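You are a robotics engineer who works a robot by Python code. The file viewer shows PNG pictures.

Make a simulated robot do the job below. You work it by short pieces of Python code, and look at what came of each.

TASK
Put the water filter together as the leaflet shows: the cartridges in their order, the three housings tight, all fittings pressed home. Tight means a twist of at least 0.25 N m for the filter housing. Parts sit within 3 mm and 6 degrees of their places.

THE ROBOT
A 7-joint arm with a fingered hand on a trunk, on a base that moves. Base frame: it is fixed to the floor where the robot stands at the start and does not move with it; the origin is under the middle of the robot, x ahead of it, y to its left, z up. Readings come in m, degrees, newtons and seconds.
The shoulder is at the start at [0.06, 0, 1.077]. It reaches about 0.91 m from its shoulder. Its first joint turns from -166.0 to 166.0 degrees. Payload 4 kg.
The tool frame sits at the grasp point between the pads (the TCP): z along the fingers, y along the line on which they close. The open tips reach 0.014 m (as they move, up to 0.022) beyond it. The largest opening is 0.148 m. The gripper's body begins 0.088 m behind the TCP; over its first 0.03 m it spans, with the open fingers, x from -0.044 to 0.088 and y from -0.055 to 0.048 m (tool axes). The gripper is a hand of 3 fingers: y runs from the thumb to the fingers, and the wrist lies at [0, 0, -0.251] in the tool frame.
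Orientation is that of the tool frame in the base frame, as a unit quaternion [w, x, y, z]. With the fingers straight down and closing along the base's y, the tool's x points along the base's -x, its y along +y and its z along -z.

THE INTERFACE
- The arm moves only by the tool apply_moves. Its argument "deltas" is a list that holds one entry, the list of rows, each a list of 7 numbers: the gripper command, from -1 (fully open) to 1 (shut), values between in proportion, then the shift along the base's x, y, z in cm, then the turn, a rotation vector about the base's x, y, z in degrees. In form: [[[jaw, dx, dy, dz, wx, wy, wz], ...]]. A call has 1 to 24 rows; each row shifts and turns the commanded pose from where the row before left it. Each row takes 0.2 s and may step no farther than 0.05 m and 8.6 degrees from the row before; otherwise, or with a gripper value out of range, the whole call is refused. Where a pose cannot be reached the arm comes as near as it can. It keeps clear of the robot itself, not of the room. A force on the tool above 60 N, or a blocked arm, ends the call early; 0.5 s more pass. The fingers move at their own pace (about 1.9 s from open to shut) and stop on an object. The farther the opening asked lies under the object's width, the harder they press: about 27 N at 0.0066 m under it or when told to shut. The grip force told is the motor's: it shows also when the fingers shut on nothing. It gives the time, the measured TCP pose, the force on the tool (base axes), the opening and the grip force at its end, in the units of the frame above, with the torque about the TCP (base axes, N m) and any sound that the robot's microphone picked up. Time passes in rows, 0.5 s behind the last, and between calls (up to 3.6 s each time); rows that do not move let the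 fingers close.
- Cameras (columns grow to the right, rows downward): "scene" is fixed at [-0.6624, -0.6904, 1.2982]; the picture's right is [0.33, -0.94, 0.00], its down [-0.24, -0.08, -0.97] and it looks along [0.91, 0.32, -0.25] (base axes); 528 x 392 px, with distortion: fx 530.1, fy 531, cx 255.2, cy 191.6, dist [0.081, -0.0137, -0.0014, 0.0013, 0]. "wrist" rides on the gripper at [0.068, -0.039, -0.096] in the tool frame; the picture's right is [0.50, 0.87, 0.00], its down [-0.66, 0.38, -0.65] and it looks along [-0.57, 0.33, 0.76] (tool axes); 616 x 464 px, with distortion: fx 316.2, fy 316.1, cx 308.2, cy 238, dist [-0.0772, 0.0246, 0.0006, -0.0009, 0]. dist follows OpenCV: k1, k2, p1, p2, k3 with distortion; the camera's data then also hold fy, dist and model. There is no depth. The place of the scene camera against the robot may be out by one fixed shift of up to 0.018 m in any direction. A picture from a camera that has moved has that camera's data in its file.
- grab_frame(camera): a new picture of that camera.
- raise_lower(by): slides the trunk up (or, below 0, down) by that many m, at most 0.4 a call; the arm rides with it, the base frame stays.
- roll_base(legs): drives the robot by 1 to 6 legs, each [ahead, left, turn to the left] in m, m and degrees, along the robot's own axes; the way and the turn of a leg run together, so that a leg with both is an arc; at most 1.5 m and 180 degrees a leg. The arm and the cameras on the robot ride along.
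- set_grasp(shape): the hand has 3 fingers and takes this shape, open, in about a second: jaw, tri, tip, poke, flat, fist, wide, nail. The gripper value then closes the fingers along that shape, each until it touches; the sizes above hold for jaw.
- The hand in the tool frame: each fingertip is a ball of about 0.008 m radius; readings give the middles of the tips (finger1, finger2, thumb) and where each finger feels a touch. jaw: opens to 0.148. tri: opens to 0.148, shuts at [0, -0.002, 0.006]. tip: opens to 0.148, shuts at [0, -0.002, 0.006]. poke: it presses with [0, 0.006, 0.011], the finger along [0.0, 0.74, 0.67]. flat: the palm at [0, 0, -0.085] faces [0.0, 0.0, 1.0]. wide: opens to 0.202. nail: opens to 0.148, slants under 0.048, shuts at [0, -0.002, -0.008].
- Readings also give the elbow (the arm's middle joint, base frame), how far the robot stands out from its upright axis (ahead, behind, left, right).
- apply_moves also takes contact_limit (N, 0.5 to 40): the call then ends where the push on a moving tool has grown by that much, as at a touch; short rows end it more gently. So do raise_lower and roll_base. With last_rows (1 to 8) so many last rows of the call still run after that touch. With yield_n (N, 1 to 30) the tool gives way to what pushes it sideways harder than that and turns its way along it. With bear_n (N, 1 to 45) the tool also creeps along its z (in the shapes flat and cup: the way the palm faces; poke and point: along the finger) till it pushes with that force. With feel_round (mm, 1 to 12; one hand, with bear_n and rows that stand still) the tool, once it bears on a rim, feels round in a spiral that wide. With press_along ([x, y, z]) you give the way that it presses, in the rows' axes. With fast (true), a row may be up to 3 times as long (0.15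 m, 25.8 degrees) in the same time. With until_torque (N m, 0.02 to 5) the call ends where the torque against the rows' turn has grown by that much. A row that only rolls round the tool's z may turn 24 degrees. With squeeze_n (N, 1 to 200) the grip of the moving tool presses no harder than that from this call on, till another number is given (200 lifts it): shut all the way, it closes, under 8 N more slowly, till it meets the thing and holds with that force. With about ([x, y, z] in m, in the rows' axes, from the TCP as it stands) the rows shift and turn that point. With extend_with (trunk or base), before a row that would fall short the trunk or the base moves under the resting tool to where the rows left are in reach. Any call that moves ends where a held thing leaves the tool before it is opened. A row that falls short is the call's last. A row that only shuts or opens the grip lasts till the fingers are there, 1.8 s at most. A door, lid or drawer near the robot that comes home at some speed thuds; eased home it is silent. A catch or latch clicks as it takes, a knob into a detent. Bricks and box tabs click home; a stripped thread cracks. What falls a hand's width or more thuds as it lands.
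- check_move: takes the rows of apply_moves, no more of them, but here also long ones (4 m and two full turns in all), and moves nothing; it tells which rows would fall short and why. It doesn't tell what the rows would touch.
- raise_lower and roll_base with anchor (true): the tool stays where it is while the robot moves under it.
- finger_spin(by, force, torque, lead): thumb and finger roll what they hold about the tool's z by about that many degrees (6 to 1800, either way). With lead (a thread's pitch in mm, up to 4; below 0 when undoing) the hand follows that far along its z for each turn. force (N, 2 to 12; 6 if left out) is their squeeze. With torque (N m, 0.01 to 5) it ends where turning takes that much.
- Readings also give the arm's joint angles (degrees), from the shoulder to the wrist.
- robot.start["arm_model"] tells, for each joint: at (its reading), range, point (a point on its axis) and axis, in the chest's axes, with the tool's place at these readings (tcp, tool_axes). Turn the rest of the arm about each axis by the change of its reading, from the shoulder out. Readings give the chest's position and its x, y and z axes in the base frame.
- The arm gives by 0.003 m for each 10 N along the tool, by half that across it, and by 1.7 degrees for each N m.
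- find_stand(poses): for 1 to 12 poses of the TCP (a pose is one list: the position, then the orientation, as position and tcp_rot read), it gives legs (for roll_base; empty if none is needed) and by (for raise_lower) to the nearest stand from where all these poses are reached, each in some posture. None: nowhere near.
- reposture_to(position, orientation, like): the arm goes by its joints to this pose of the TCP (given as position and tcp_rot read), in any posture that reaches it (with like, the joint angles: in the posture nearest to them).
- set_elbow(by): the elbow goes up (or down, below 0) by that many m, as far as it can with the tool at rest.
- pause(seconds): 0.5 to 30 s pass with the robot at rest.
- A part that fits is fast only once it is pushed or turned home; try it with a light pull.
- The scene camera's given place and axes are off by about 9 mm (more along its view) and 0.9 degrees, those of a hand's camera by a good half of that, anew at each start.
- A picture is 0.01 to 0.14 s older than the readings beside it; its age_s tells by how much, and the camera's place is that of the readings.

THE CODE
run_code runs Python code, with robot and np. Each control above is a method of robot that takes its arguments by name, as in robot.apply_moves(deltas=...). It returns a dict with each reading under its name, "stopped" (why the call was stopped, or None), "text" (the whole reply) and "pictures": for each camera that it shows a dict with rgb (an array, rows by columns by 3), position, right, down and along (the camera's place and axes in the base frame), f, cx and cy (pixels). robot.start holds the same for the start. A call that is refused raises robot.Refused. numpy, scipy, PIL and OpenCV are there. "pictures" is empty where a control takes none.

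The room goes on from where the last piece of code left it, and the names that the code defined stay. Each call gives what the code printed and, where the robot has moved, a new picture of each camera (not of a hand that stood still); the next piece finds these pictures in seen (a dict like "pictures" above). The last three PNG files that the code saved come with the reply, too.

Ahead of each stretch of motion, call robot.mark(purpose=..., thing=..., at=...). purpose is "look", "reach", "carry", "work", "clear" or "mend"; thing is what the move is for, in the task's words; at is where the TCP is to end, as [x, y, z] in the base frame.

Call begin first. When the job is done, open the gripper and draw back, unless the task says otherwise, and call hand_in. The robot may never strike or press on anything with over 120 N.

Request:
begin()

```text
The code runs in /workdir/runs/start0.
time: 0.0
position: [0.0438, -0.2964, 1.1482]
tcp_rot: [0.001, 0.0, 1.0, 0.0]
wrist_force: [0.7, -0.3, -0.4]
ft_torque: [-0.04, 0.0, 0.01]
opening: 0.1479
grasp_force: 0.0
shape: jaw
fingertips: [[0.0717, 0.0409, 0.0056], [-0.0709, 0.0405, 0.0058], [-0.0003, -0.0818, 0.0061]]
joint angles: [6.4, -33.3, -57.2, 109.9, -27.4, 89.7, -148.6]
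elbow: [-0.1087, -0.0107, 1.3646]
trunk travel left (down, up): [-0.512, 0.078]
robot x, y, heading: [0.0018, -0.0003, -0.0]
stands out: [0.261, 0.285, 0.343, 0.388]
chest position: [0.0004, -0.0019, 1.0771]
chest axes: [[1.0, 0.0, 0.0001], [0.0, 1.0, 0.0], [-0.0001, 0.0, 1.0]]
at 0 s; pictures: scene, wrist
```

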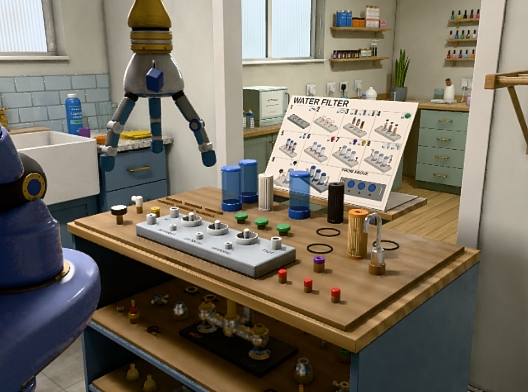

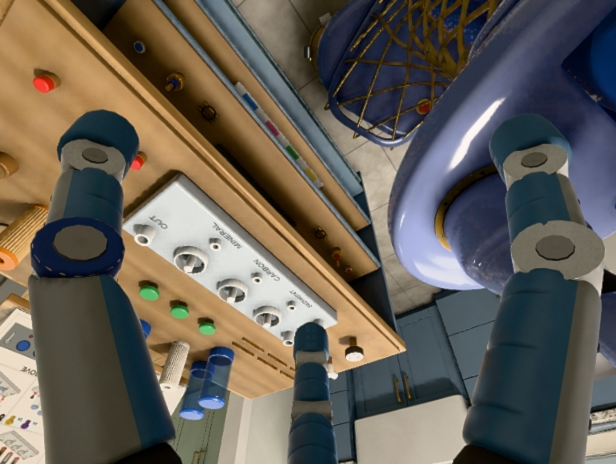

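```python
from PIL import Image
import cv2, json
for k,v in robot.start.items():
    if k not in('pictures','text'): print(k, v)
for k,p in robot.start['pictures'].items():
    print(k,{a:b for a,b in p.items() if a!='rgb'})
def save(rgb,name,box=None,s=3):
    im=Image.fromarray(rgb)
    if box: im=im.crop(box)
    im=im.resize((int(im.width*s),int(im.height*s)),Image.LANCZOS); im.save(name)
S=robot.start['pictures']['scene']; W=robot.start['pictures']['wrist']
save(S['rgb'],'a.png',(255,85,430,215),7)
save(S['rgb'],'b.png',(60,140,420,330),4)
save(W['rgb'],'c.png',None,2.5)
```

```text
stopped None
time 0.0
position [0.0438, -0.2964, 1.1482]
tcp_rot [0.001, 0.0, 1.0, 0.0]
wrist_force [0.7, -0.3, -0.4]
ft_torque [-0.04, 0.0, 0.01]
opening 0.1479
grasp_force 0.0
shape jaw
fingertips [[0.0717, 0.0409, 0.0056], [-0.0709, 0.0405, 0.0058], [-0.0003, -0.0818, 0.0061]]
joint angles [6.4, -33.3, -57.2, 109.9, -27.4, 89.7, -148.6]
elbow [-0.1087, -0.0107, 1.3646]
trunk travel left (down, up) [-0.512, 0.078]
robot x, y, heading [0.0018, -0.0003, -0.0]
stands out [0.261, 0.285, 0.343, 0.388]
chest position [0.0004, -0.0019, 1.0771]
chest axes [[1.0, 0.0, 0.0001], [0.0, 1.0, 0.0], [-0.0001, 0.0, 1.0]]
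arm_model {'at': [6.42, -33.27, -57.19, 109.9, -27.45, 89.7, -148.62], 'range': [[-164.0, 164.0], [-84.0, 118.0], [-147.0, 147.0], [2.0, 147.0], [-164.0, 164.0], [-115.0, 115.0], [-172.0, 172.0]], 'point': [[0.0601, 0.0, -0.1617], [0.0601, 0.0, 0.0002], [0.0051, 0.0062, 0.0846], [-0.1103, -0.0117, 0.2925], [-0.0707, -0.109, 0.3244], [0.0437, -0.2968, 0.3232], [0.0437, -0.2968, 0.2532]], 'axis': [[-0.0001, 0.0, -1.0], [0.1118, 0.9937, 0.0], [-0.545, 0.0613, 0.8362], [0.759, 0.4599, 0.4609], [0.5206, -0.8538, -0.0053], [0.8538, 0.5206, 0.0], [0.0, 0.0, -1.0]], 'slides': [False, False, False, False, False, False, False], 'tcp': [0.0437, -0.2967, 0.0725], 'tool_axes': [[-1.0, 0.0002, 0.0], [0.0002, 1.0, 0.0], [0.0, 0.0, -1.0]]}
scene {'position': array([-0.6624, -0.6904,  1.2982]), 'right': array([ 0.3302, -0.9439,  0.    ]), 'down': array([-0.2365, -0.0827, -0.9681]), 'along': array([ 0.9138,  0.3197, -0.2505]), 'f': 530.1, 'cx': 255.2, 'cy': 191.6, 'fy': 531.0, 'dist': array([ 0.081 , -0.0137, -0.0014,  0.0013,  0.    ]), 'model': 'radial', 'age_s': 0.094}
wrist {'position': array([-0.025 , -0.3364,  1.2435]), 'right': array([-4.997e-01,  8.661e-01,  5.000e-04]), 'down': array([0.6551, 0.3776, 0.6544]), 'along': array([ 0.5666,  0.3274, -0.7561]), 'f': 316.2, 'cx': 308.2, 'cy': 238.0, 'fy': 316.1, 'dist': array([-0.0772,  0.0246,  0.0006, -0.0009,  0.    ]), 'model': 'radial', 'age_s': 0.028}
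at 0 s; pictures: a.png, b.png, c.png
```

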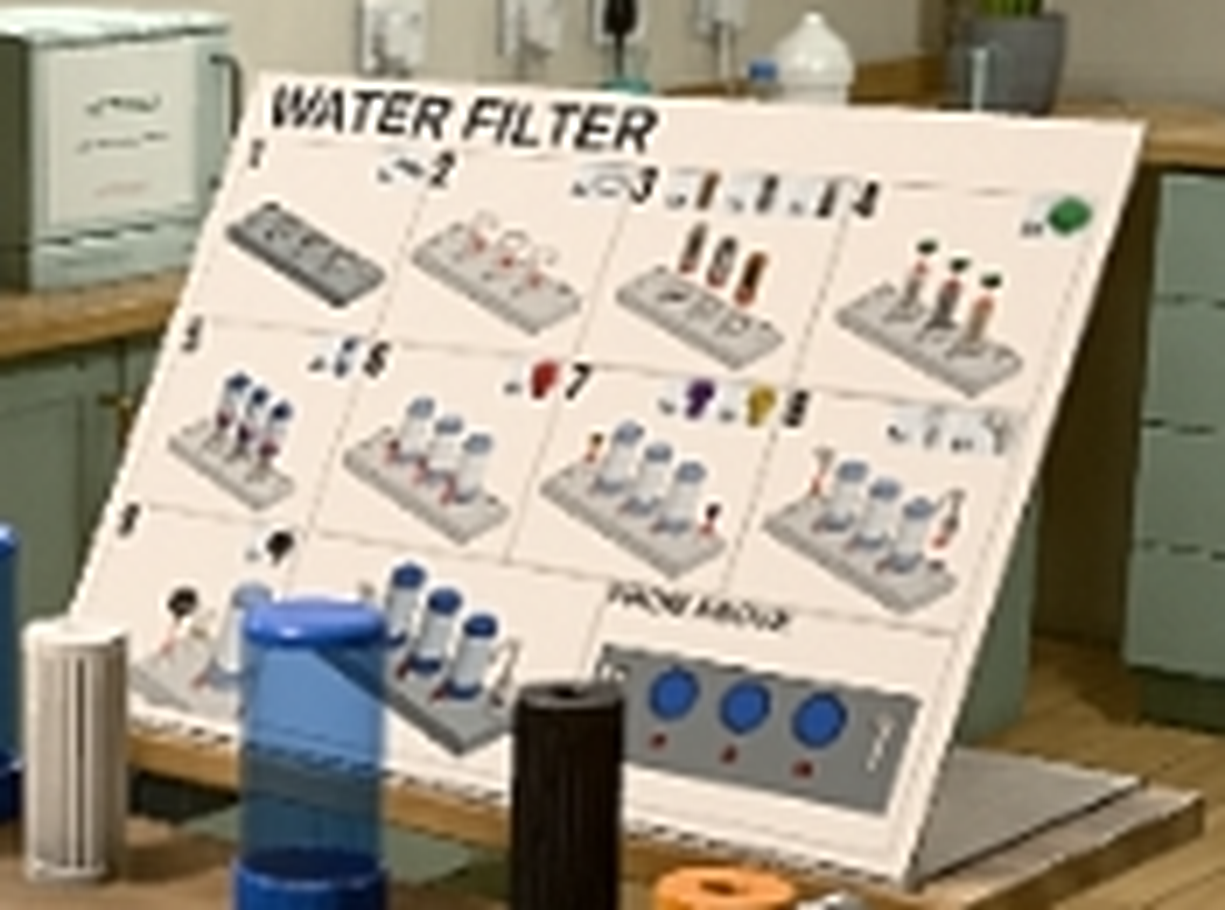

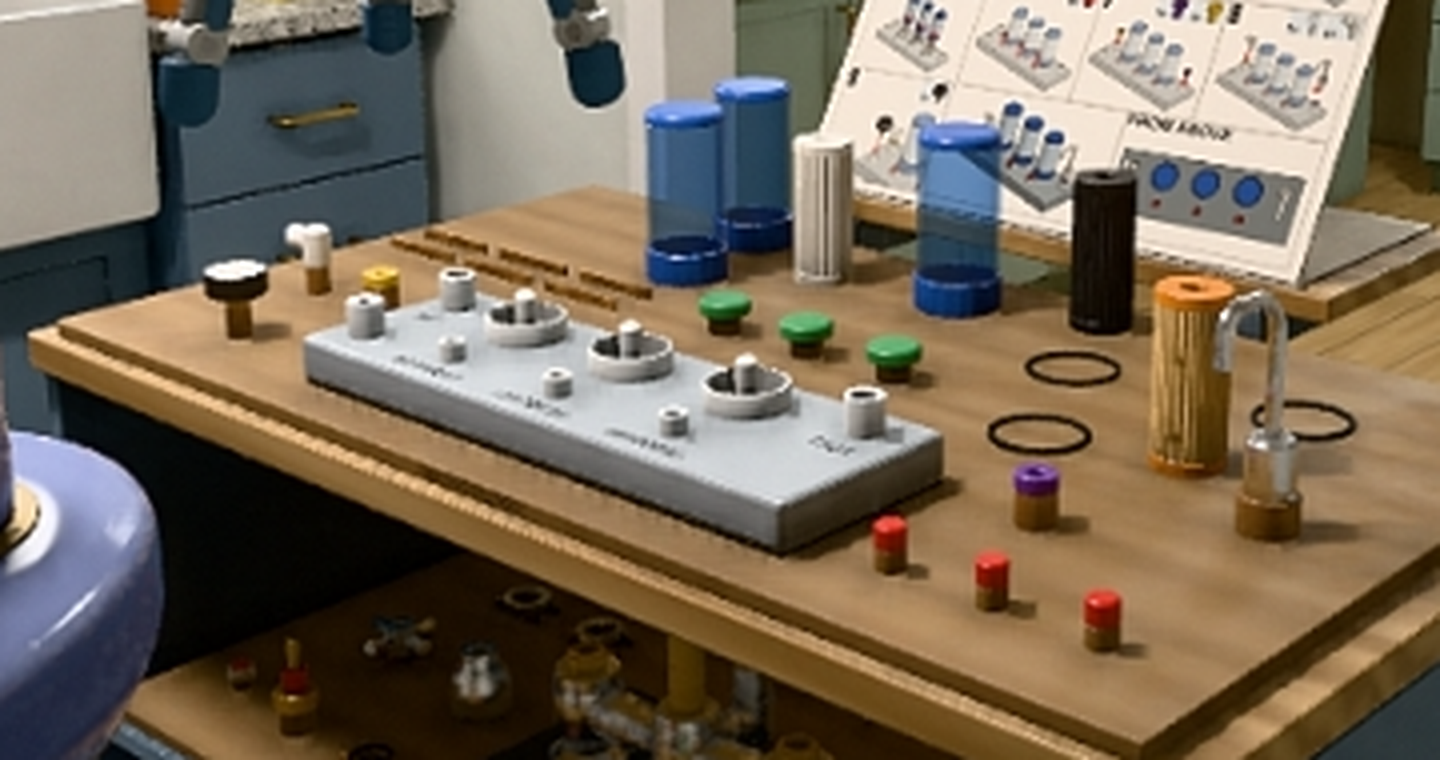

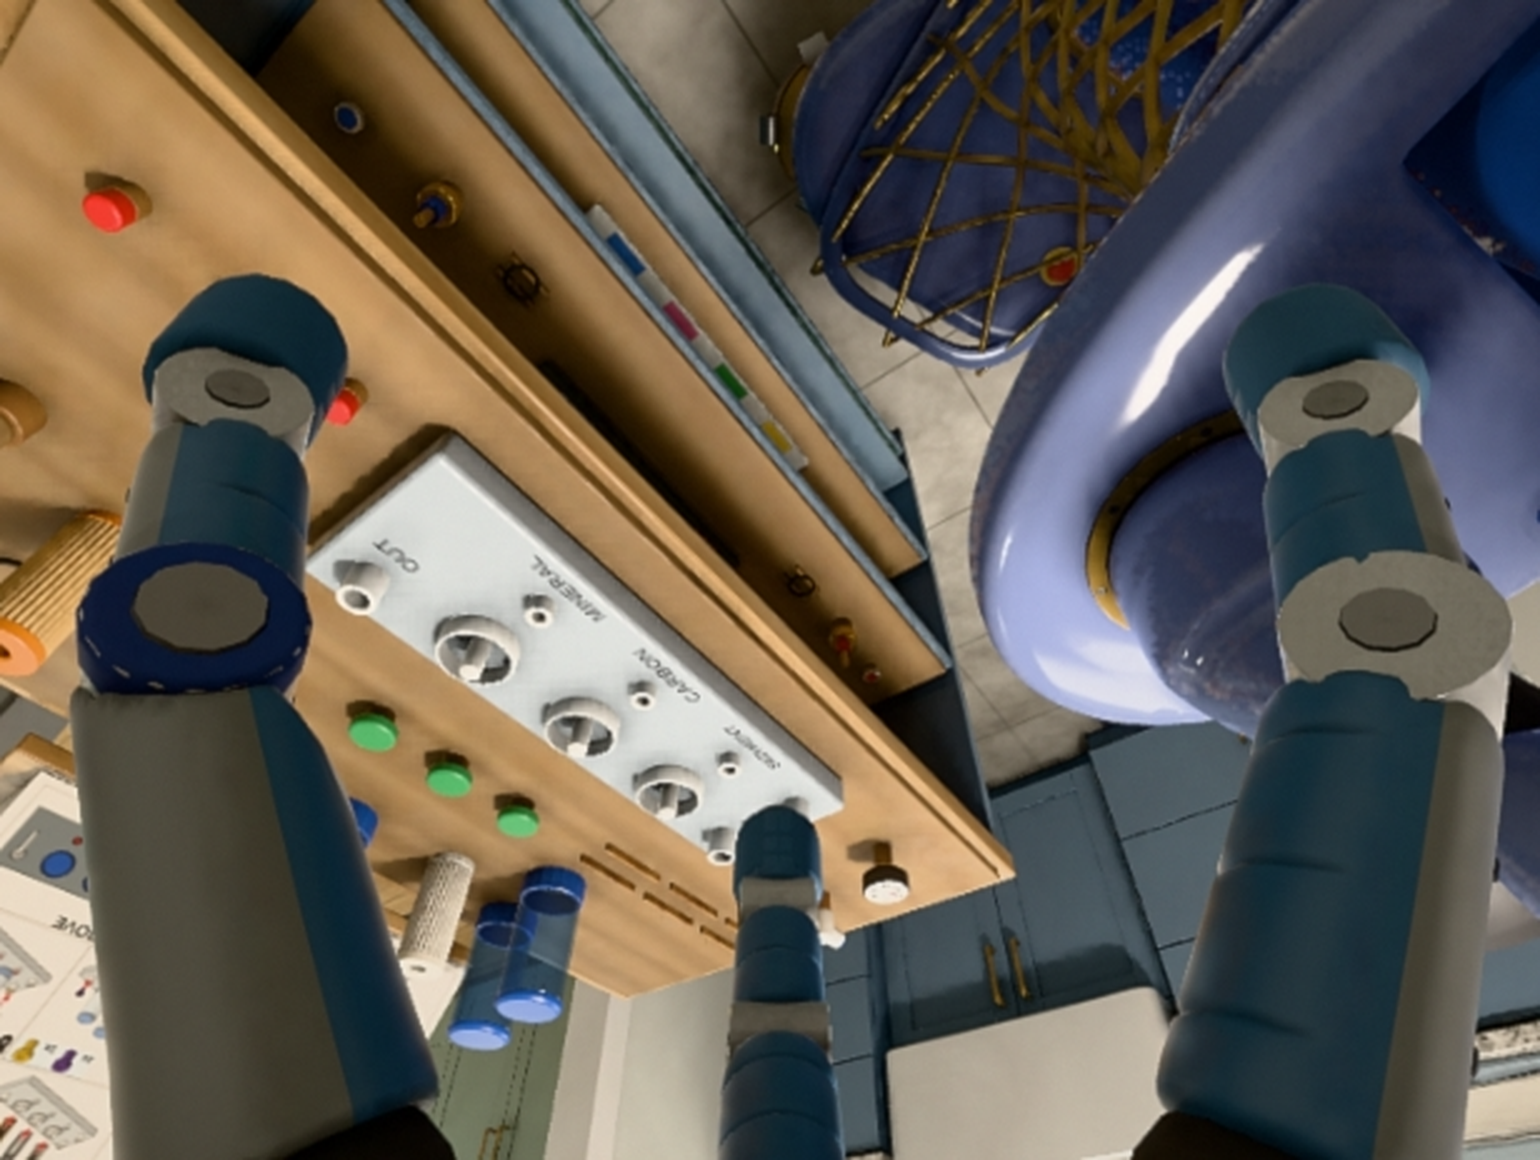

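```python
import time
from scipy.spatial.transform import Rotation as Rot
def grab(cam,n=1):
    ims=[];
    for i in range(n):
        r=robot.grab_frame(camera=cam); p=r['pictures'][cam]; ims.append(p['rgb'].astype(np.float32))
    p=dict(p); p['f32']=np.mean(ims,0); p['rgb']=np.clip(p['f32']+.5,0,255).astype(np.uint8); p['sd']=np.std(ims,0).mean()
    return p
def KD(p): return np.array([[p['f'],0,p['cx']],[0,p['fy'],p['cy']],[0,0,1.]]),np.array(p['dist'],float)
def Rc(p):
    R=np.array([p['right'],p['down'],p['along']]).T
    u,s,vt=np.linalg.svd(R); return u@vt
def ray(p,uv):
    K,D=KD(p); x=cv2.undistortPointsIter(np.array(uv,float).reshape(-1,1,2),K,D,None,None,(3,50,1e-9)).reshape(-1,2)
    d=np.c_[x,np.ones(len(x))]@Rc(p).T
    d/=np.linalg.norm(d,axis=1)[:,None]
    return d[0] if np.ndim(uv)==1 else d
def proj(p,X):
    K,D=KD(p); Xc=(np.array(X,float).reshape(-1,3)-p['position'])@Rc(p)
    uv=cv2.projectPoints(Xc,np.zeros(3),np.zeros(3),K,D)[0].reshape(-1,2)
    return uv[0] if np.ndim(X)==1 else uv
def onz(p,uv,z):
    d=ray(p,uv); o=np.array(p['position'])
    if d.ndim==1: return o+d*(z-o[2])/d[2]
    return o+d*((z-o[2])/d[:,2])[:,None]
def tri(obs):
    A=np.zeros((3,3));b=np.zeros(3)
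    for p,uv in obs:
        d=ray(p,uv);M=np.eye(3)-np.outer(d,d);A+=M;b+=M@p['position']
    X=np.linalg.solve(A,b)
    return X,[np.round(proj(p,X)-uv,1) for p,uv in obs]
def crop(p,name,box,s=4,grid=20):
    rgb=p['rgb'] if isinstance(p,dict) else p
    x0,y0,x1,y1=[int(b) for b in box]
    im=np.array(Image.fromarray(rgb).crop((x0,y0,x1,y1)).resize((int((x1-x0)*s),int((y1-y0)*s)),Image.BICUBIC))
    if grid:
        for x in range((x0//grid+1)*grid,x1,grid):
            X=int((x-x0+.5)*s); cv2.line(im,(X,0),(X,8),(255,255,0),1); cv2.putText(im,str(x),(X-12,20),0,.4,(255,255,0),1)
        for y in range((y0//grid+1)*grid,y1,grid):
            Y=int((y-y0+.5)*s); cv2.line(im,(0,Y),(8,Y),(255,255,0),1); cv2.putText(im,str(y),(10,Y+4),0,.4,(255,255,0),1)
    Image.fromarray(im).save(name); return im
t=time.time()
S0=grab('scene',12); W0=grab('wrist',8); print(time.time()-t,S0['sd'],W0['sd'])
crop(S0,'a.png',(262,90,422,210),9,0)
crop(S0,'b.png',(90,150,270,290),8)
crop(S0,'c.png',(240,160,420,310),8)
np.set_printoptions(precision=4,suppress=True,linewidth=160)
```

```text
22.579841375350952 0.71466225 5.6229696
at 0 s; pictures: a.png, b.png, c.png
```

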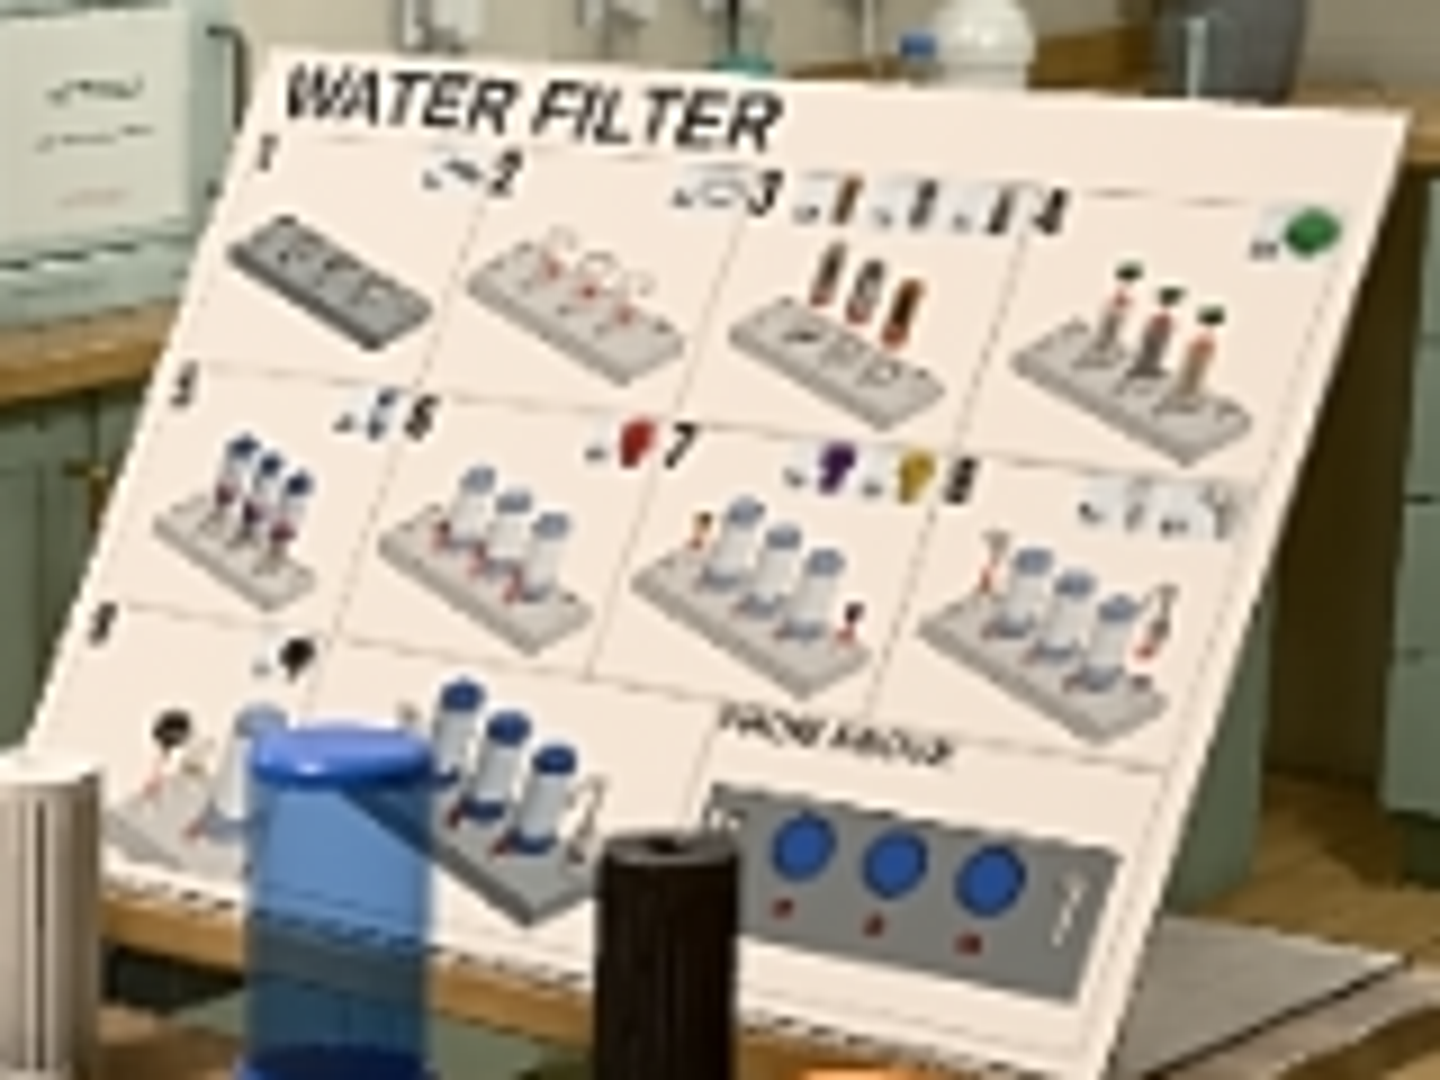

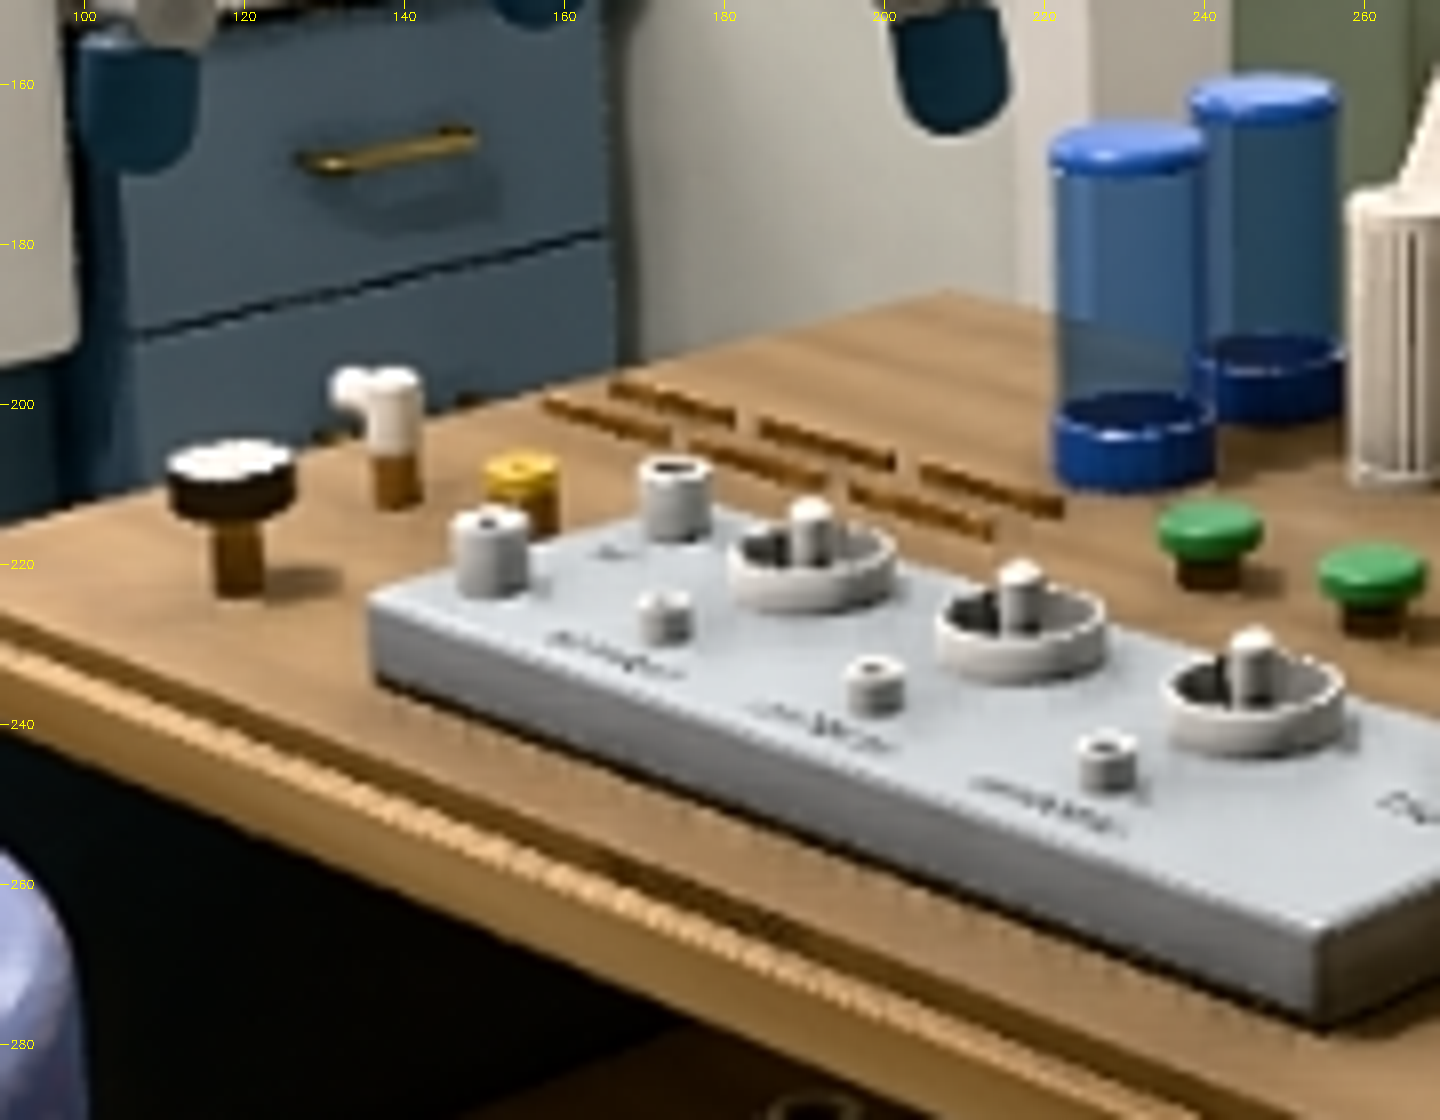

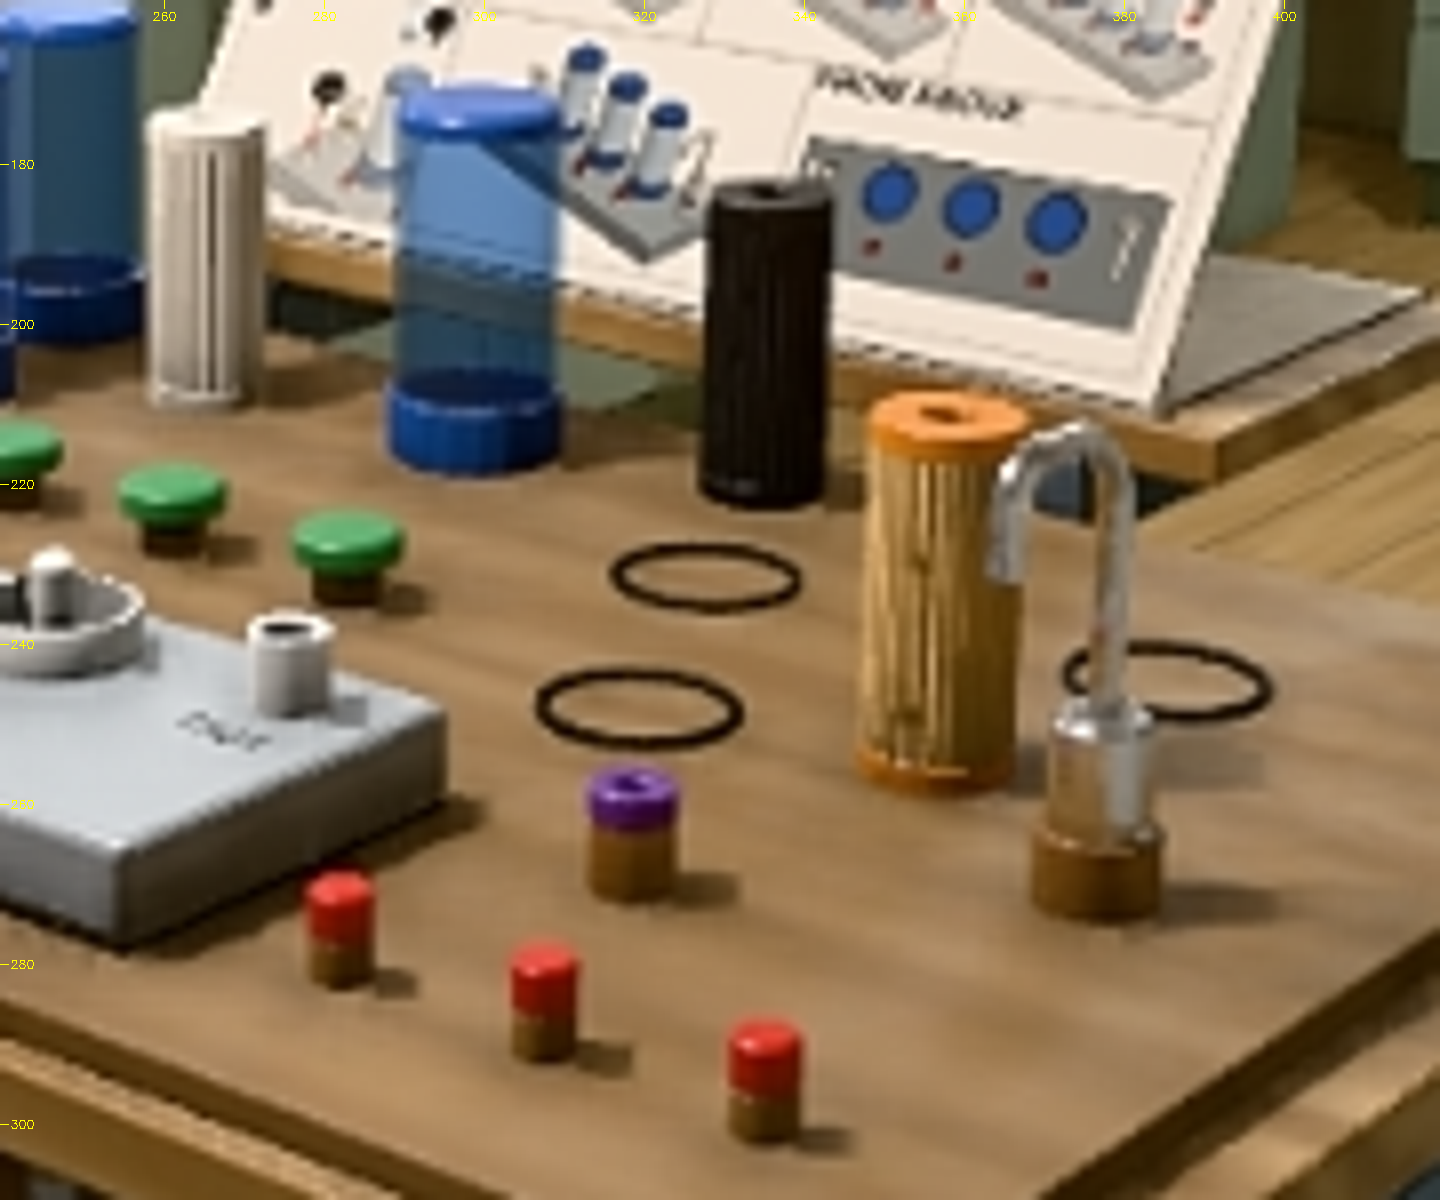

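```python
crop(W0,'a.png',(110,160,380,420),5)
crop(W0,'b.png',(0,0,200,280),4)
def c2(x,y,box,s): return np.array([x/s+box[0]-.5,y/s+box[1]-.5])
bb=(90,150);cb=(240,160)
Wm=lambda x,y:np.array([x/2.5-.5,y/2.5-.5])
pts={'OUT':(c2(290,628,cb,8),Wm(356,597)),
'spigM':(c2(1252,635,bb,8),Wm(470,670)),
'spigC':(c2(1020,567,bb,8),Wm(577,748)),
'red3':(c2(765,1032,cb,8),Wm(106,210)),
'g3':(c2(348,530,cb,8),Wm(372,732)),
'g2':(c2(172,485,cb,8),Wm(449,779)),
'g1':(c2(1210,520,bb,8),Wm(517,821)),
'gauge':(c2(231,458,bb,8),Wm(885,888)),
'h1':(c2(1128,140,bb,8),Wm(527,1008)),
'h2':(c2(1264,92,bb,8),Wm(478,1036)),
'corner':(c2(1322,935,bb,8),Wm(448,441)),
'vM':(c2(1106,747,bb,8),Wm(539,616)),
'vC':(c2(873,668,bb,8),Wm(643,701)),
'IN':(c2(675,466,bb,8),Wm(722,855)),
'white':(c2(207,122,cb,8),Wm(420,966)),
}
for k,(a,b) in pts.items():
    print(k,*tri([(S0,a),(W0,b)]))
```

```text
OUT [ 0.3149 -0.3923  0.9363] [array([-0.2,  0.2]), array([-0.4,  0.2])]
spigM [ 0.328  -0.3238  0.9446] [array([ 0.1, -0.1]), array([ 0.2, -0.1])]
spigC [ 0.3567 -0.2476  0.9475] [array([ 1. , -0.5]), array([ 1.6, -0.5])]
red3 [ 0.1867 -0.5379  0.9024] [array([-1.2,  1.1]), array([-3.1,  0.6])]
g3 [ 0.4593 -0.3648  0.9139] [array([-0.5,  0.5]), array([-0.9,  0.5])]
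g2 [ 0.4786 -0.3056  0.9164] [array([-0.1,  0.1]), array([-0.2,  0.1])]
g1 [ 0.4965 -0.2484  0.9202] [array([ 0.3, -0.2]), array([ 0.5, -0.3])]
gauge [0.4317 0.0431 0.9268] [array([4.1, 0.9]), array([5. , 1.3])]
h1 [ 0.5562 -0.1984  1.023 ] [array([ 0.2, -0.2]), array([ 0.3, -0.3])]
h2 [ 0.6355 -0.2136  1.0228] [array([-0.4,  0.5]), array([-0.7,  0.7])]
corner [ 0.2191 -0.3789  0.9095] [array([-1.1,  0.6]), array([-1.9,  0.4])]
vM [ 0.2876 -0.3004  0.9254] [array([ 0.9, -0.4]), array([ 1.4, -0.4])]
vC [ 0.3187 -0.2223  0.9281] [array([ 1.7, -0.5]), array([ 2.5, -0.5])]
IN [ 0.4191 -0.1135  0.9462] [array([ 2.4, -0.4]), array([ 3.3, -0.4])]
white [ 0.6019 -0.2741  0.9964] [array([-0.6,  0.8]), array([-1.2,  1. ])]
at 0 s; pictures: a.png, b.png
```

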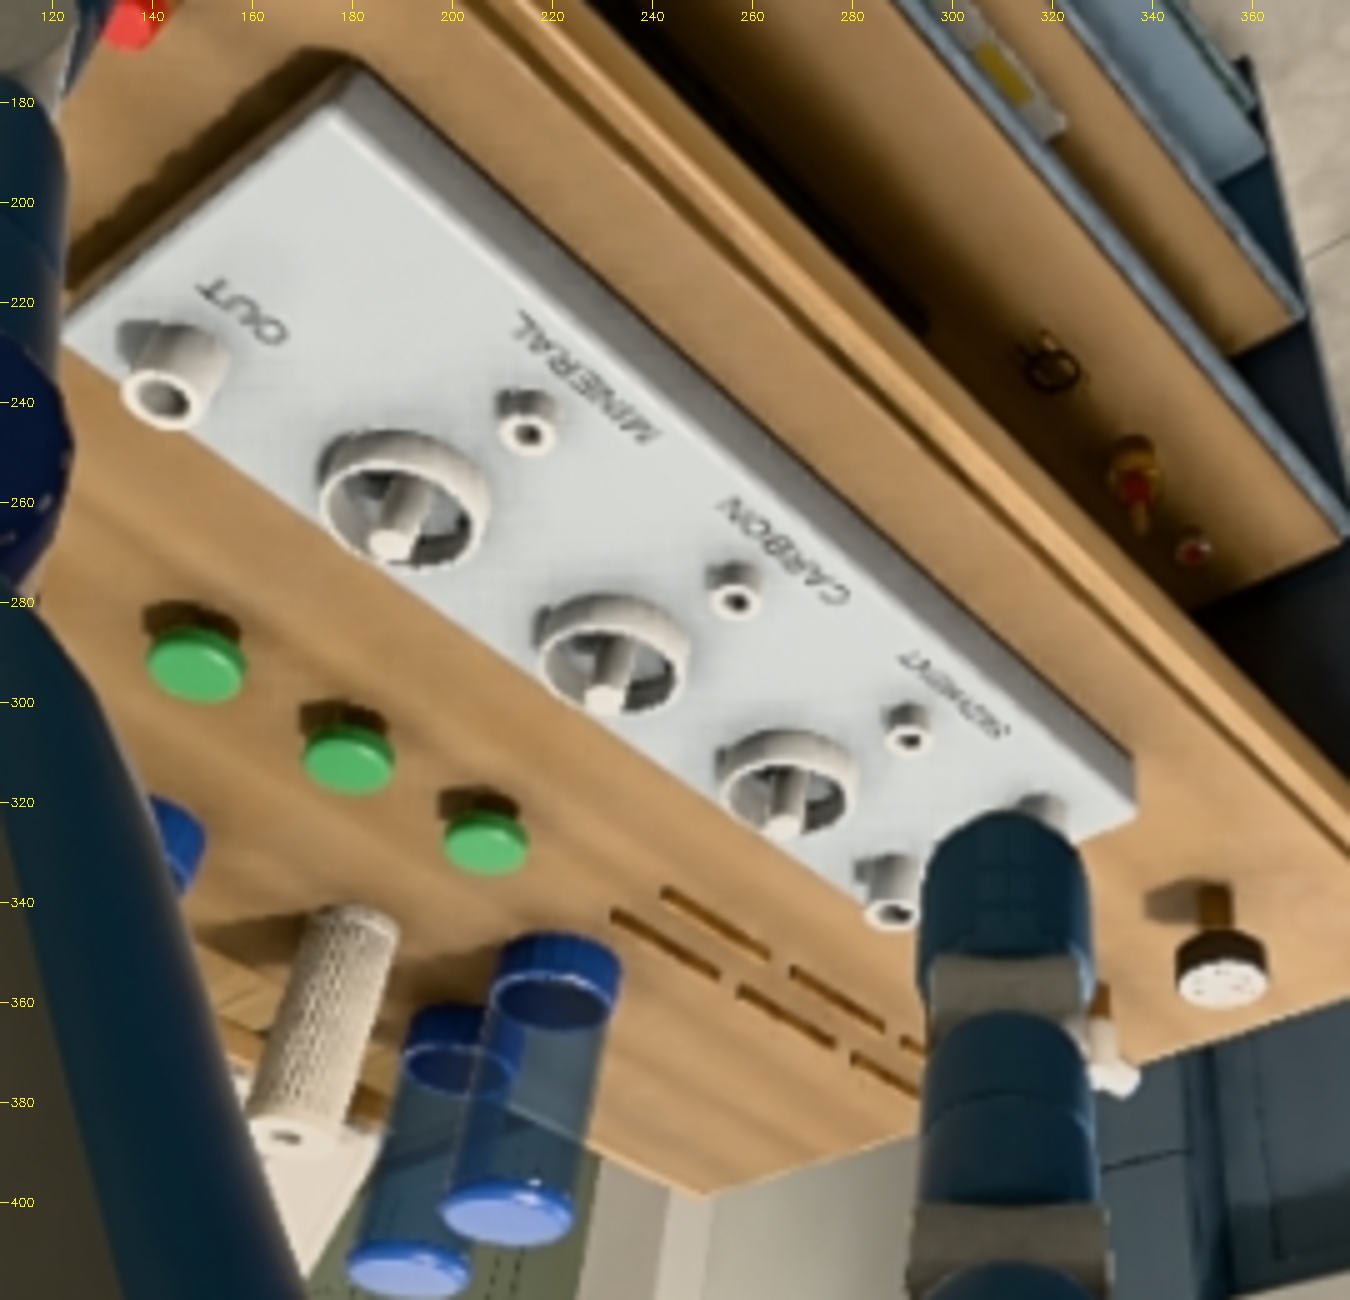

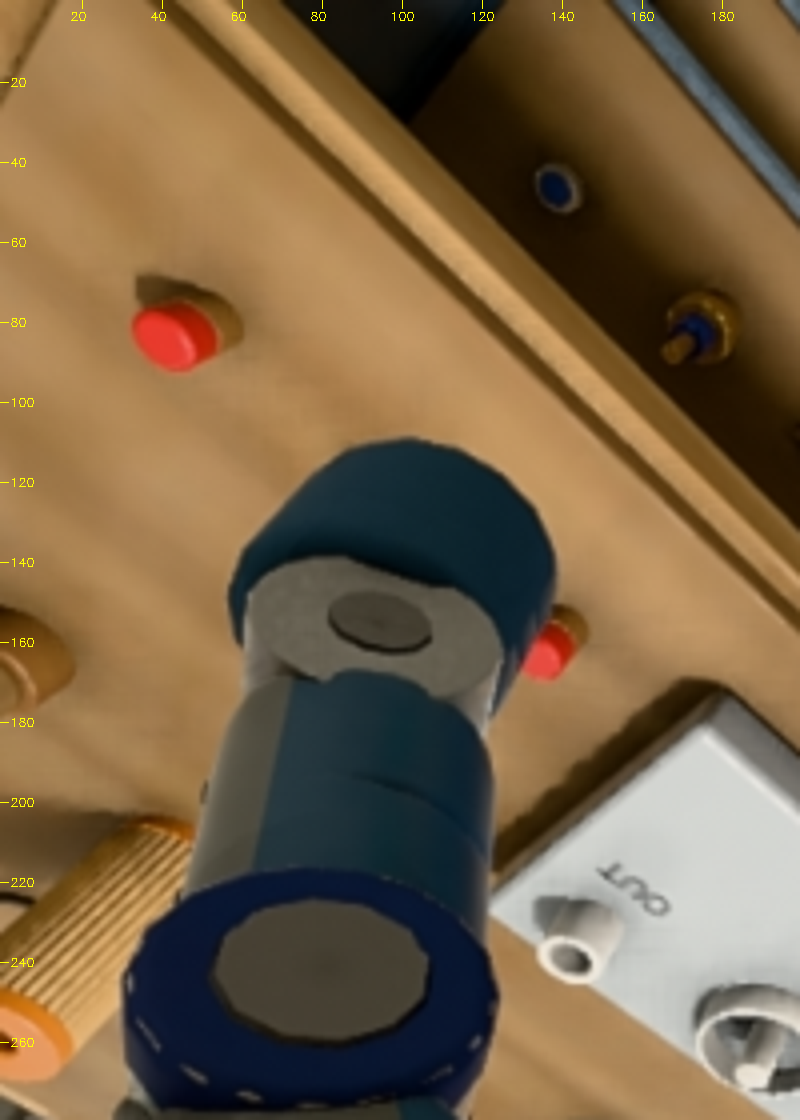

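```python
zt=0.882
for k,a in {'ringA':c2(640,708,cb,8),'ringB':c2(707,577,cb,8),'ringC':c2(1167,683,cb,8),'orange':c2(935,770,cb,8),'black':c2(762,488,cb,8),'white':c2(207,395,cb,8),'h3':c2(475,448,cb,8),'h1':c2(1133,468,bb,8),'h2':c2(1268,402,bb,8),'faucet':c2(1097,895,cb,8),'purple':c2(632,886,cb,8),'r1':c2(341,977,cb,8),'r2':c2(543,1048,cb,8),'r3':c2(765,1128,cb,8),'g3':c2(347,595,cb,8),'gauge':c2(238,590,bb,8),'elbow':c2(397,500,bb,8)}.items():
    X=onz(S0,a,zt); print(k,X, 'mm/px',np.dot(X-S0['position'],S0['along'])/530*1000)
print(tri([(S0,c2(1055,224,cb,8)),(W0,Wm(57,863))]))
crop(W0,'a.png',(0,290,120,464),7)
Qd=[0,0,1,0]
P=[[0.39,-0.48,0.89],[0.5,-0.45,0.89],[0.47,-0.58,0.89],[0.66,-0.21,1.0],[0.62,-0.27,0.98],[0.57,-0.47,0.98],[0.19,-0.54,0.9],[0.45,0.05,0.92],[0.33,-0.32,1.15],[0.66,-0.21,1.1]]
r=robot.find_stand(poses=[p+Qd for p in P]); print(r['text'])
```

```text
ringA [ 0.432  -0.4586  0.882 ] mm/px 2.2234962260010387
ringB [ 0.5489 -0.4531  0.882 ] mm/px 2.428357050625874
ringC [ 0.5014 -0.5932  0.882 ] mm/px 2.261868433055591
orange [ 0.4126 -0.5425  0.882 ] mm/px 2.13936069030132
black [ 0.6425 -0.4516  0.882 ] mm/px 2.5905604560152207
white [ 0.6842 -0.2493  0.882 ] mm/px 2.784494605762453
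h3 [ 0.6543 -0.3532  0.882 ] mm/px 2.6703253251446233
h1 [ 0.6607 -0.1561  0.882 ] mm/px 2.800316979567487
h2 [ 0.758  -0.1709  0.882 ] mm/px 2.9590434831672634
faucet [ 0.3419 -0.593   0.882 ] mm/px 1.9870824235270979
purple [ 0.3086 -0.4841  0.882 ] mm/px 1.9952737217084622
r1 [ 0.2321 -0.4314  0.882 ] mm/px 1.8952330065737806
r2 [ 0.2103 -0.4856  0.882 ] mm/px 1.8249147643609573
r3 [ 0.1874 -0.5406  0.882 ] mm/px 1.752150374565669
g3 [ 0.4967 -0.3551  0.882 ] mm/px 2.3973426204328923
gauge [0.4393 0.0605 0.882 ] mm/px 2.549231573927428
elbow [0.5423 0.0657 0.882 ] mm/px 2.729923493288036
(array([ 0.6641, -0.5344,  0.966 ]), [array([-1.1,  2.1]), array([-3.3,  2.7])])
legs: None
by: None
at 0 s; pictures: scene, wrist, a.png
```

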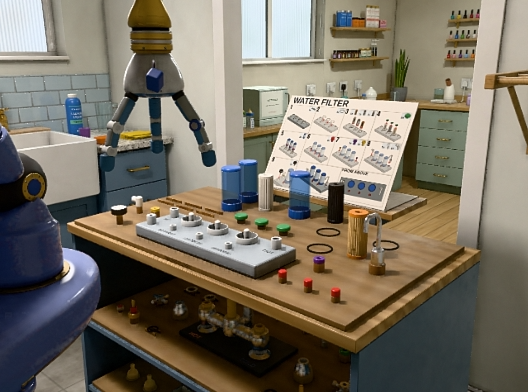

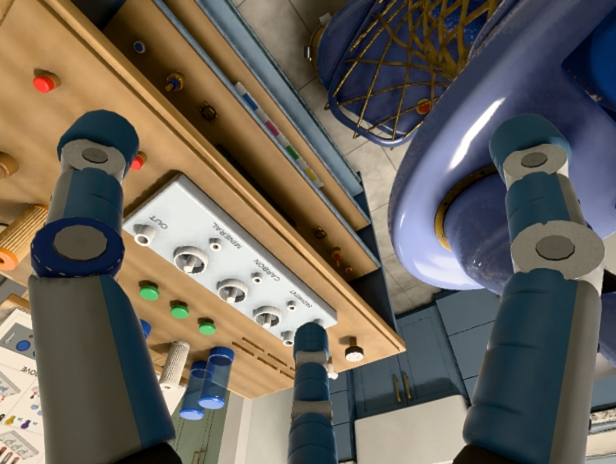

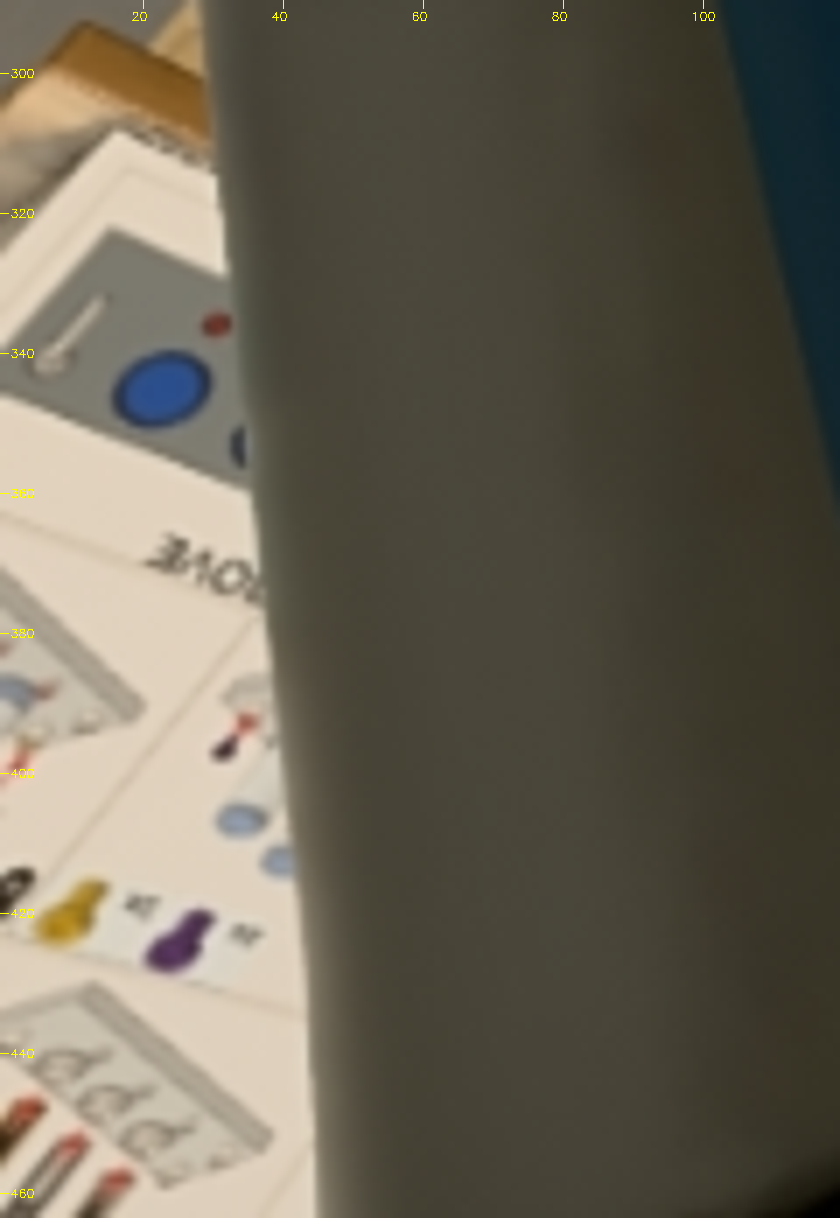

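```python
AM=robot.start['arm_model']
def fk(q,chest=np.array([0.0004,-0.0019,1.0771]),Rch=np.eye(3),full=False):
    R=np.eye(3);t=np.zeros(3);pts=[]
    for i in range(7):
        a=np.array(AM['axis'][i]);a=a/np.linalg.norm(a);p=np.array(AM['point'][i])
        pts.append(chest+Rch@(R@p+t))
        Ri=Rot.from_rotvec(a*np.radians(q[i]-AM['at'][i])).as_matrix()
        t=R@(p-Ri@p)+t;R=R@Ri
    X=chest+Rch@(R@np.array(AM['tcp'])+t);Rt=Rch@R@np.array(AM['tool_axes']).T
    return (X,Rt,np.array(pts)) if full else (X,Rt)
X,R,P=fk(AM['at'],full=True);print(X,R,P)
print(np.linalg.norm(P[3]-P[1]),np.linalg.norm(P[5]-P[3]))
for p in [[0.41,-0.47,0.89],[0.52,-0.46,0.89],[0.48,-0.59,0.89],[0.66,-0.21,1.0],[0.72,-0.19,1.0],[0.62,-0.27,0.98],[0.6,-0.46,0.98],[0.33,-0.32,1.15],[0.66,-0.21,1.1]]:
    d=(np.array(p)-robot.start['position'])*100
    print(p,robot.check_move(deltas=[[[-1,*d,0,0,0]]])['text'][:400]); print('   ',robot.find_stand(poses=[p+Qd])['text'])
```

```text
[ 0.0441 -0.2986  1.1496] [[-1.      0.0002  0.    ]
 [ 0.0002  1.      0.    ]
 [ 0.      0.     -1.    ]] [[ 0.0605 -0.0019  0.9154]
 [ 0.0605 -0.0019  1.0773]
 [ 0.0055  0.0043  1.1617]
 [-0.1099 -0.0136  1.3696]
 [-0.0703 -0.1109  1.4015]
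 [ 0.0441 -0.2987  1.4003]
 [ 0.0441 -0.2987  1.3303]]
0.33854444316810167 0.3254850226968977
[0.41, -0.47, 0.89] every row is in reach
fingertips at the last pose, as now bent (base frame): [[0.339, -0.429, 0.885], [0.481, -0.429, 0.885], [0.41, -0.552, 0.885]]
    legs: [[0.0, -0.075, 0.0]]
by: 0.0
[0.52, -0.46, 0.89] every row is in reach
fingertips at the last pose, as now bent (base frame): [[0.449, -0.419, 0.885], [0.591, -0.419, 0.885], [0.52, -0.542, 0.885]]
    legs: [[0.0, -0.15, 0.0]]
by: 0.0
[0.48, -0.59, 0.89] would fall short: row 1 (row 1: the arm is stretched; short by 0.082 m and 0.0 degrees; no clear posture reaches the last pose from here; it does with the base 0.0 m ahead and -0.2 to the left; it does with the tool turned by [-21.0, -21.0, 0.0] degrees about the base axes; with extend_with the robot looks for a place from which the rows are in reach)
fingertips at the last pose, as now bent (base
    legs: [[-0.075, -0.3, 0.0]]
by: 0.0
[0.66, -0.21, 1.0] every row is in reach
fingertips at the last pose, as now bent (base frame): [[0.589, -0.169, 0.995], [0.731, -0.169, 0.995], [0.66, -0.292, 0.995]]
    legs: [[0.075, 0.075, 0.0]]
by: 0.0
[0.72, -0.19, 1.0] would fall short: row 1 (row 1: the arm is stretched; short by 0.056 m and 0.0 degrees; no clear posture reaches the last pose from here; it does with the base 0.1 m ahead and 0.0 to the left; it does with the tool turned by [0.0, -30.0, 0.0] degrees about the base axes; with extend_with the robot looks for a place from which the rows are in reach)
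fingertips at the last pose, as now bent (base fr
    legs: [[1.2, -0.15, 0.0]]
by: 0.0
[0.62, -0.27, 0.98] every row is in reach
fingertips at the last pose, as now bent (base frame): [[0.549, -0.229, 0.975], [0.691, -0.229, 0.975], [0.62, -0.352, 0.975]]
    legs: [[0.0, -0.15, 0.0]]
by: 0.0
[0.6, -0.46, 0.98] would fall short: row 1 (row 1: the arm is stretched; short by 0.079 m and 0.0 degrees; no clear posture reaches the last pose from here; it does with the base 0.2 m ahead and 0.0 to the left; it does with the tool turned by [-21.0, -21.0, 0.0] degrees about the base axes; with extend_with the robot looks for a place from which the rows are in reach)
fingertips at the last pose, as now bent (base 
    legs: [[0.225, -0.975, 0.0], [0.0, 0.0, 15.0]]
by: 0.0
[0.33, -0.32, 1.15] every row is in reach
fingertips at the last pose, as now bent (base frame): [[0.259, -0.279, 1.145], [0.401, -0.279, 1.145], [0.33, -0.402, 1.145]]
    legs: []
by: 0.0
[0.66, -0.21, 1.1] would fall short: row 1 (row 1: the arm is stretched; short by 0.037 m and 0.0 degrees; no clear posture reaches the last pose from here; it does with the base 0.1 m ahead and 0.0 to the left; it does with the tool turned by [0.0, -30.0, 0.0] degrees about the base axes; with extend_with the robot looks for a place from which the rows are in reach)
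fingertips at the last pose, as now bent (base fr
    legs: [[0.825, 0.375, 0.0], [0.0, 0.0, -60.0]]
by: 0.0
at 0 s; pictures: scene, wrist
```

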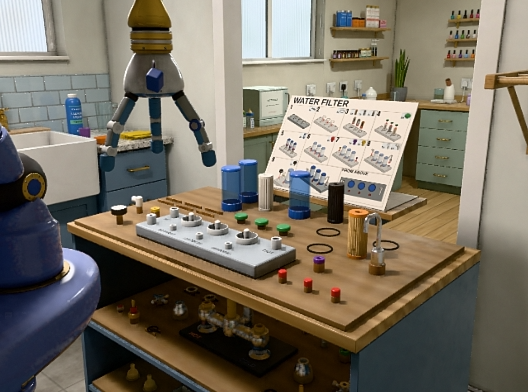

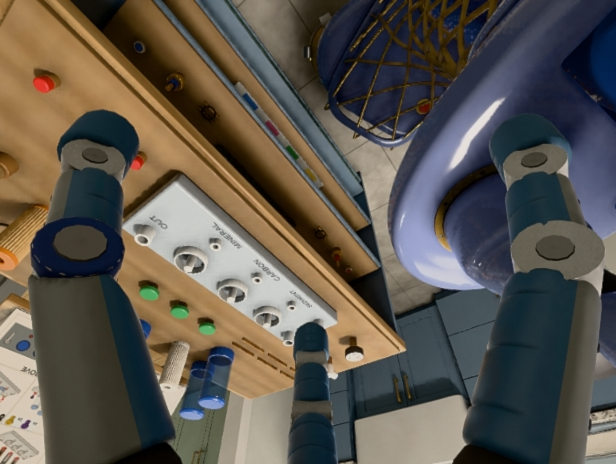

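```python
for z in (0.86,0.875):
    print(z,onz(W0,np.array([Wm(160,0),Wm(600,436),Wm(1012,872),Wm(630,996)]),z))
for z in (0.8,0.9,1.0):
    print(z,onz(W0,np.array([Wm(1300,110),Wm(1100,310),Wm(1000,450),Wm(975,560),Wm(1010,670),Wm(1130,722)]),z))
print(onz(S0,np.array([[67,223],[351,351],[479,251],[345,330],[75,222],[465,248]]),0.875))
print(onz(W0,np.array([Wm(770,130),Wm(820,270),Wm(980,370)]),0.2))
crop(S0,'a.png',(0,100,264,392),4)
```

```text
0.86 [[ 0.11   -0.5418  0.86  ]
 [ 0.2086 -0.3101  0.86  ]
 [ 0.4466  0.1971  0.86  ]
 [ 0.8875 -0.0029  0.86  ]]
0.875 [[ 0.1048 -0.5338  0.875 ]
 [ 0.1995 -0.3112  0.875 ]
 [ 0.4282  0.1762  0.875 ]
 [ 0.8518 -0.016   0.875 ]]
0.8 [[-0.1046 -0.076   0.8   ]
 [ 0.0243 -0.0896  0.8   ]
 [ 0.1257 -0.0792  0.8   ]
 [ 0.2046 -0.0352  0.8   ]
 [ 0.2792  0.0635  0.8   ]
 [ 0.2766  0.2015  0.8   ]]
0.9 [[-0.0866 -0.1347  0.9   ]
 [ 0.0131 -0.1452  0.9   ]
 [ 0.0917 -0.1372  0.9   ]
 [ 0.1529 -0.1031  0.9   ]
 [ 0.2106 -0.0267  0.9   ]
 [ 0.2086  0.0802  0.9   ]]
1.0 [[-0.0687 -0.1934  1.    ]
 [ 0.002  -0.2009  1.    ]
 [ 0.0577 -0.1952  1.    ]
 [ 0.1011 -0.171   1.    ]
 [ 0.142  -0.1169  1.    ]
 [ 0.1406 -0.0411  1.    ]]
[[ 0.4164  0.2004  0.875 ]
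 [ 0.0467 -0.5913  0.875 ]
 [ 0.5511 -0.7872  0.875 ]
 [ 0.1044 -0.5725  0.875 ]
 [ 0.43    0.1866  0.875 ]
 [ 0.5606 -0.7593  0.875 ]]
[[ 0.1296 -0.2486  0.2   ]
 [ 0.2398 -0.1105  0.2   ]
 [ 0.2435  0.1591  0.2   ]]
at 0 s; pictures: a.png
```

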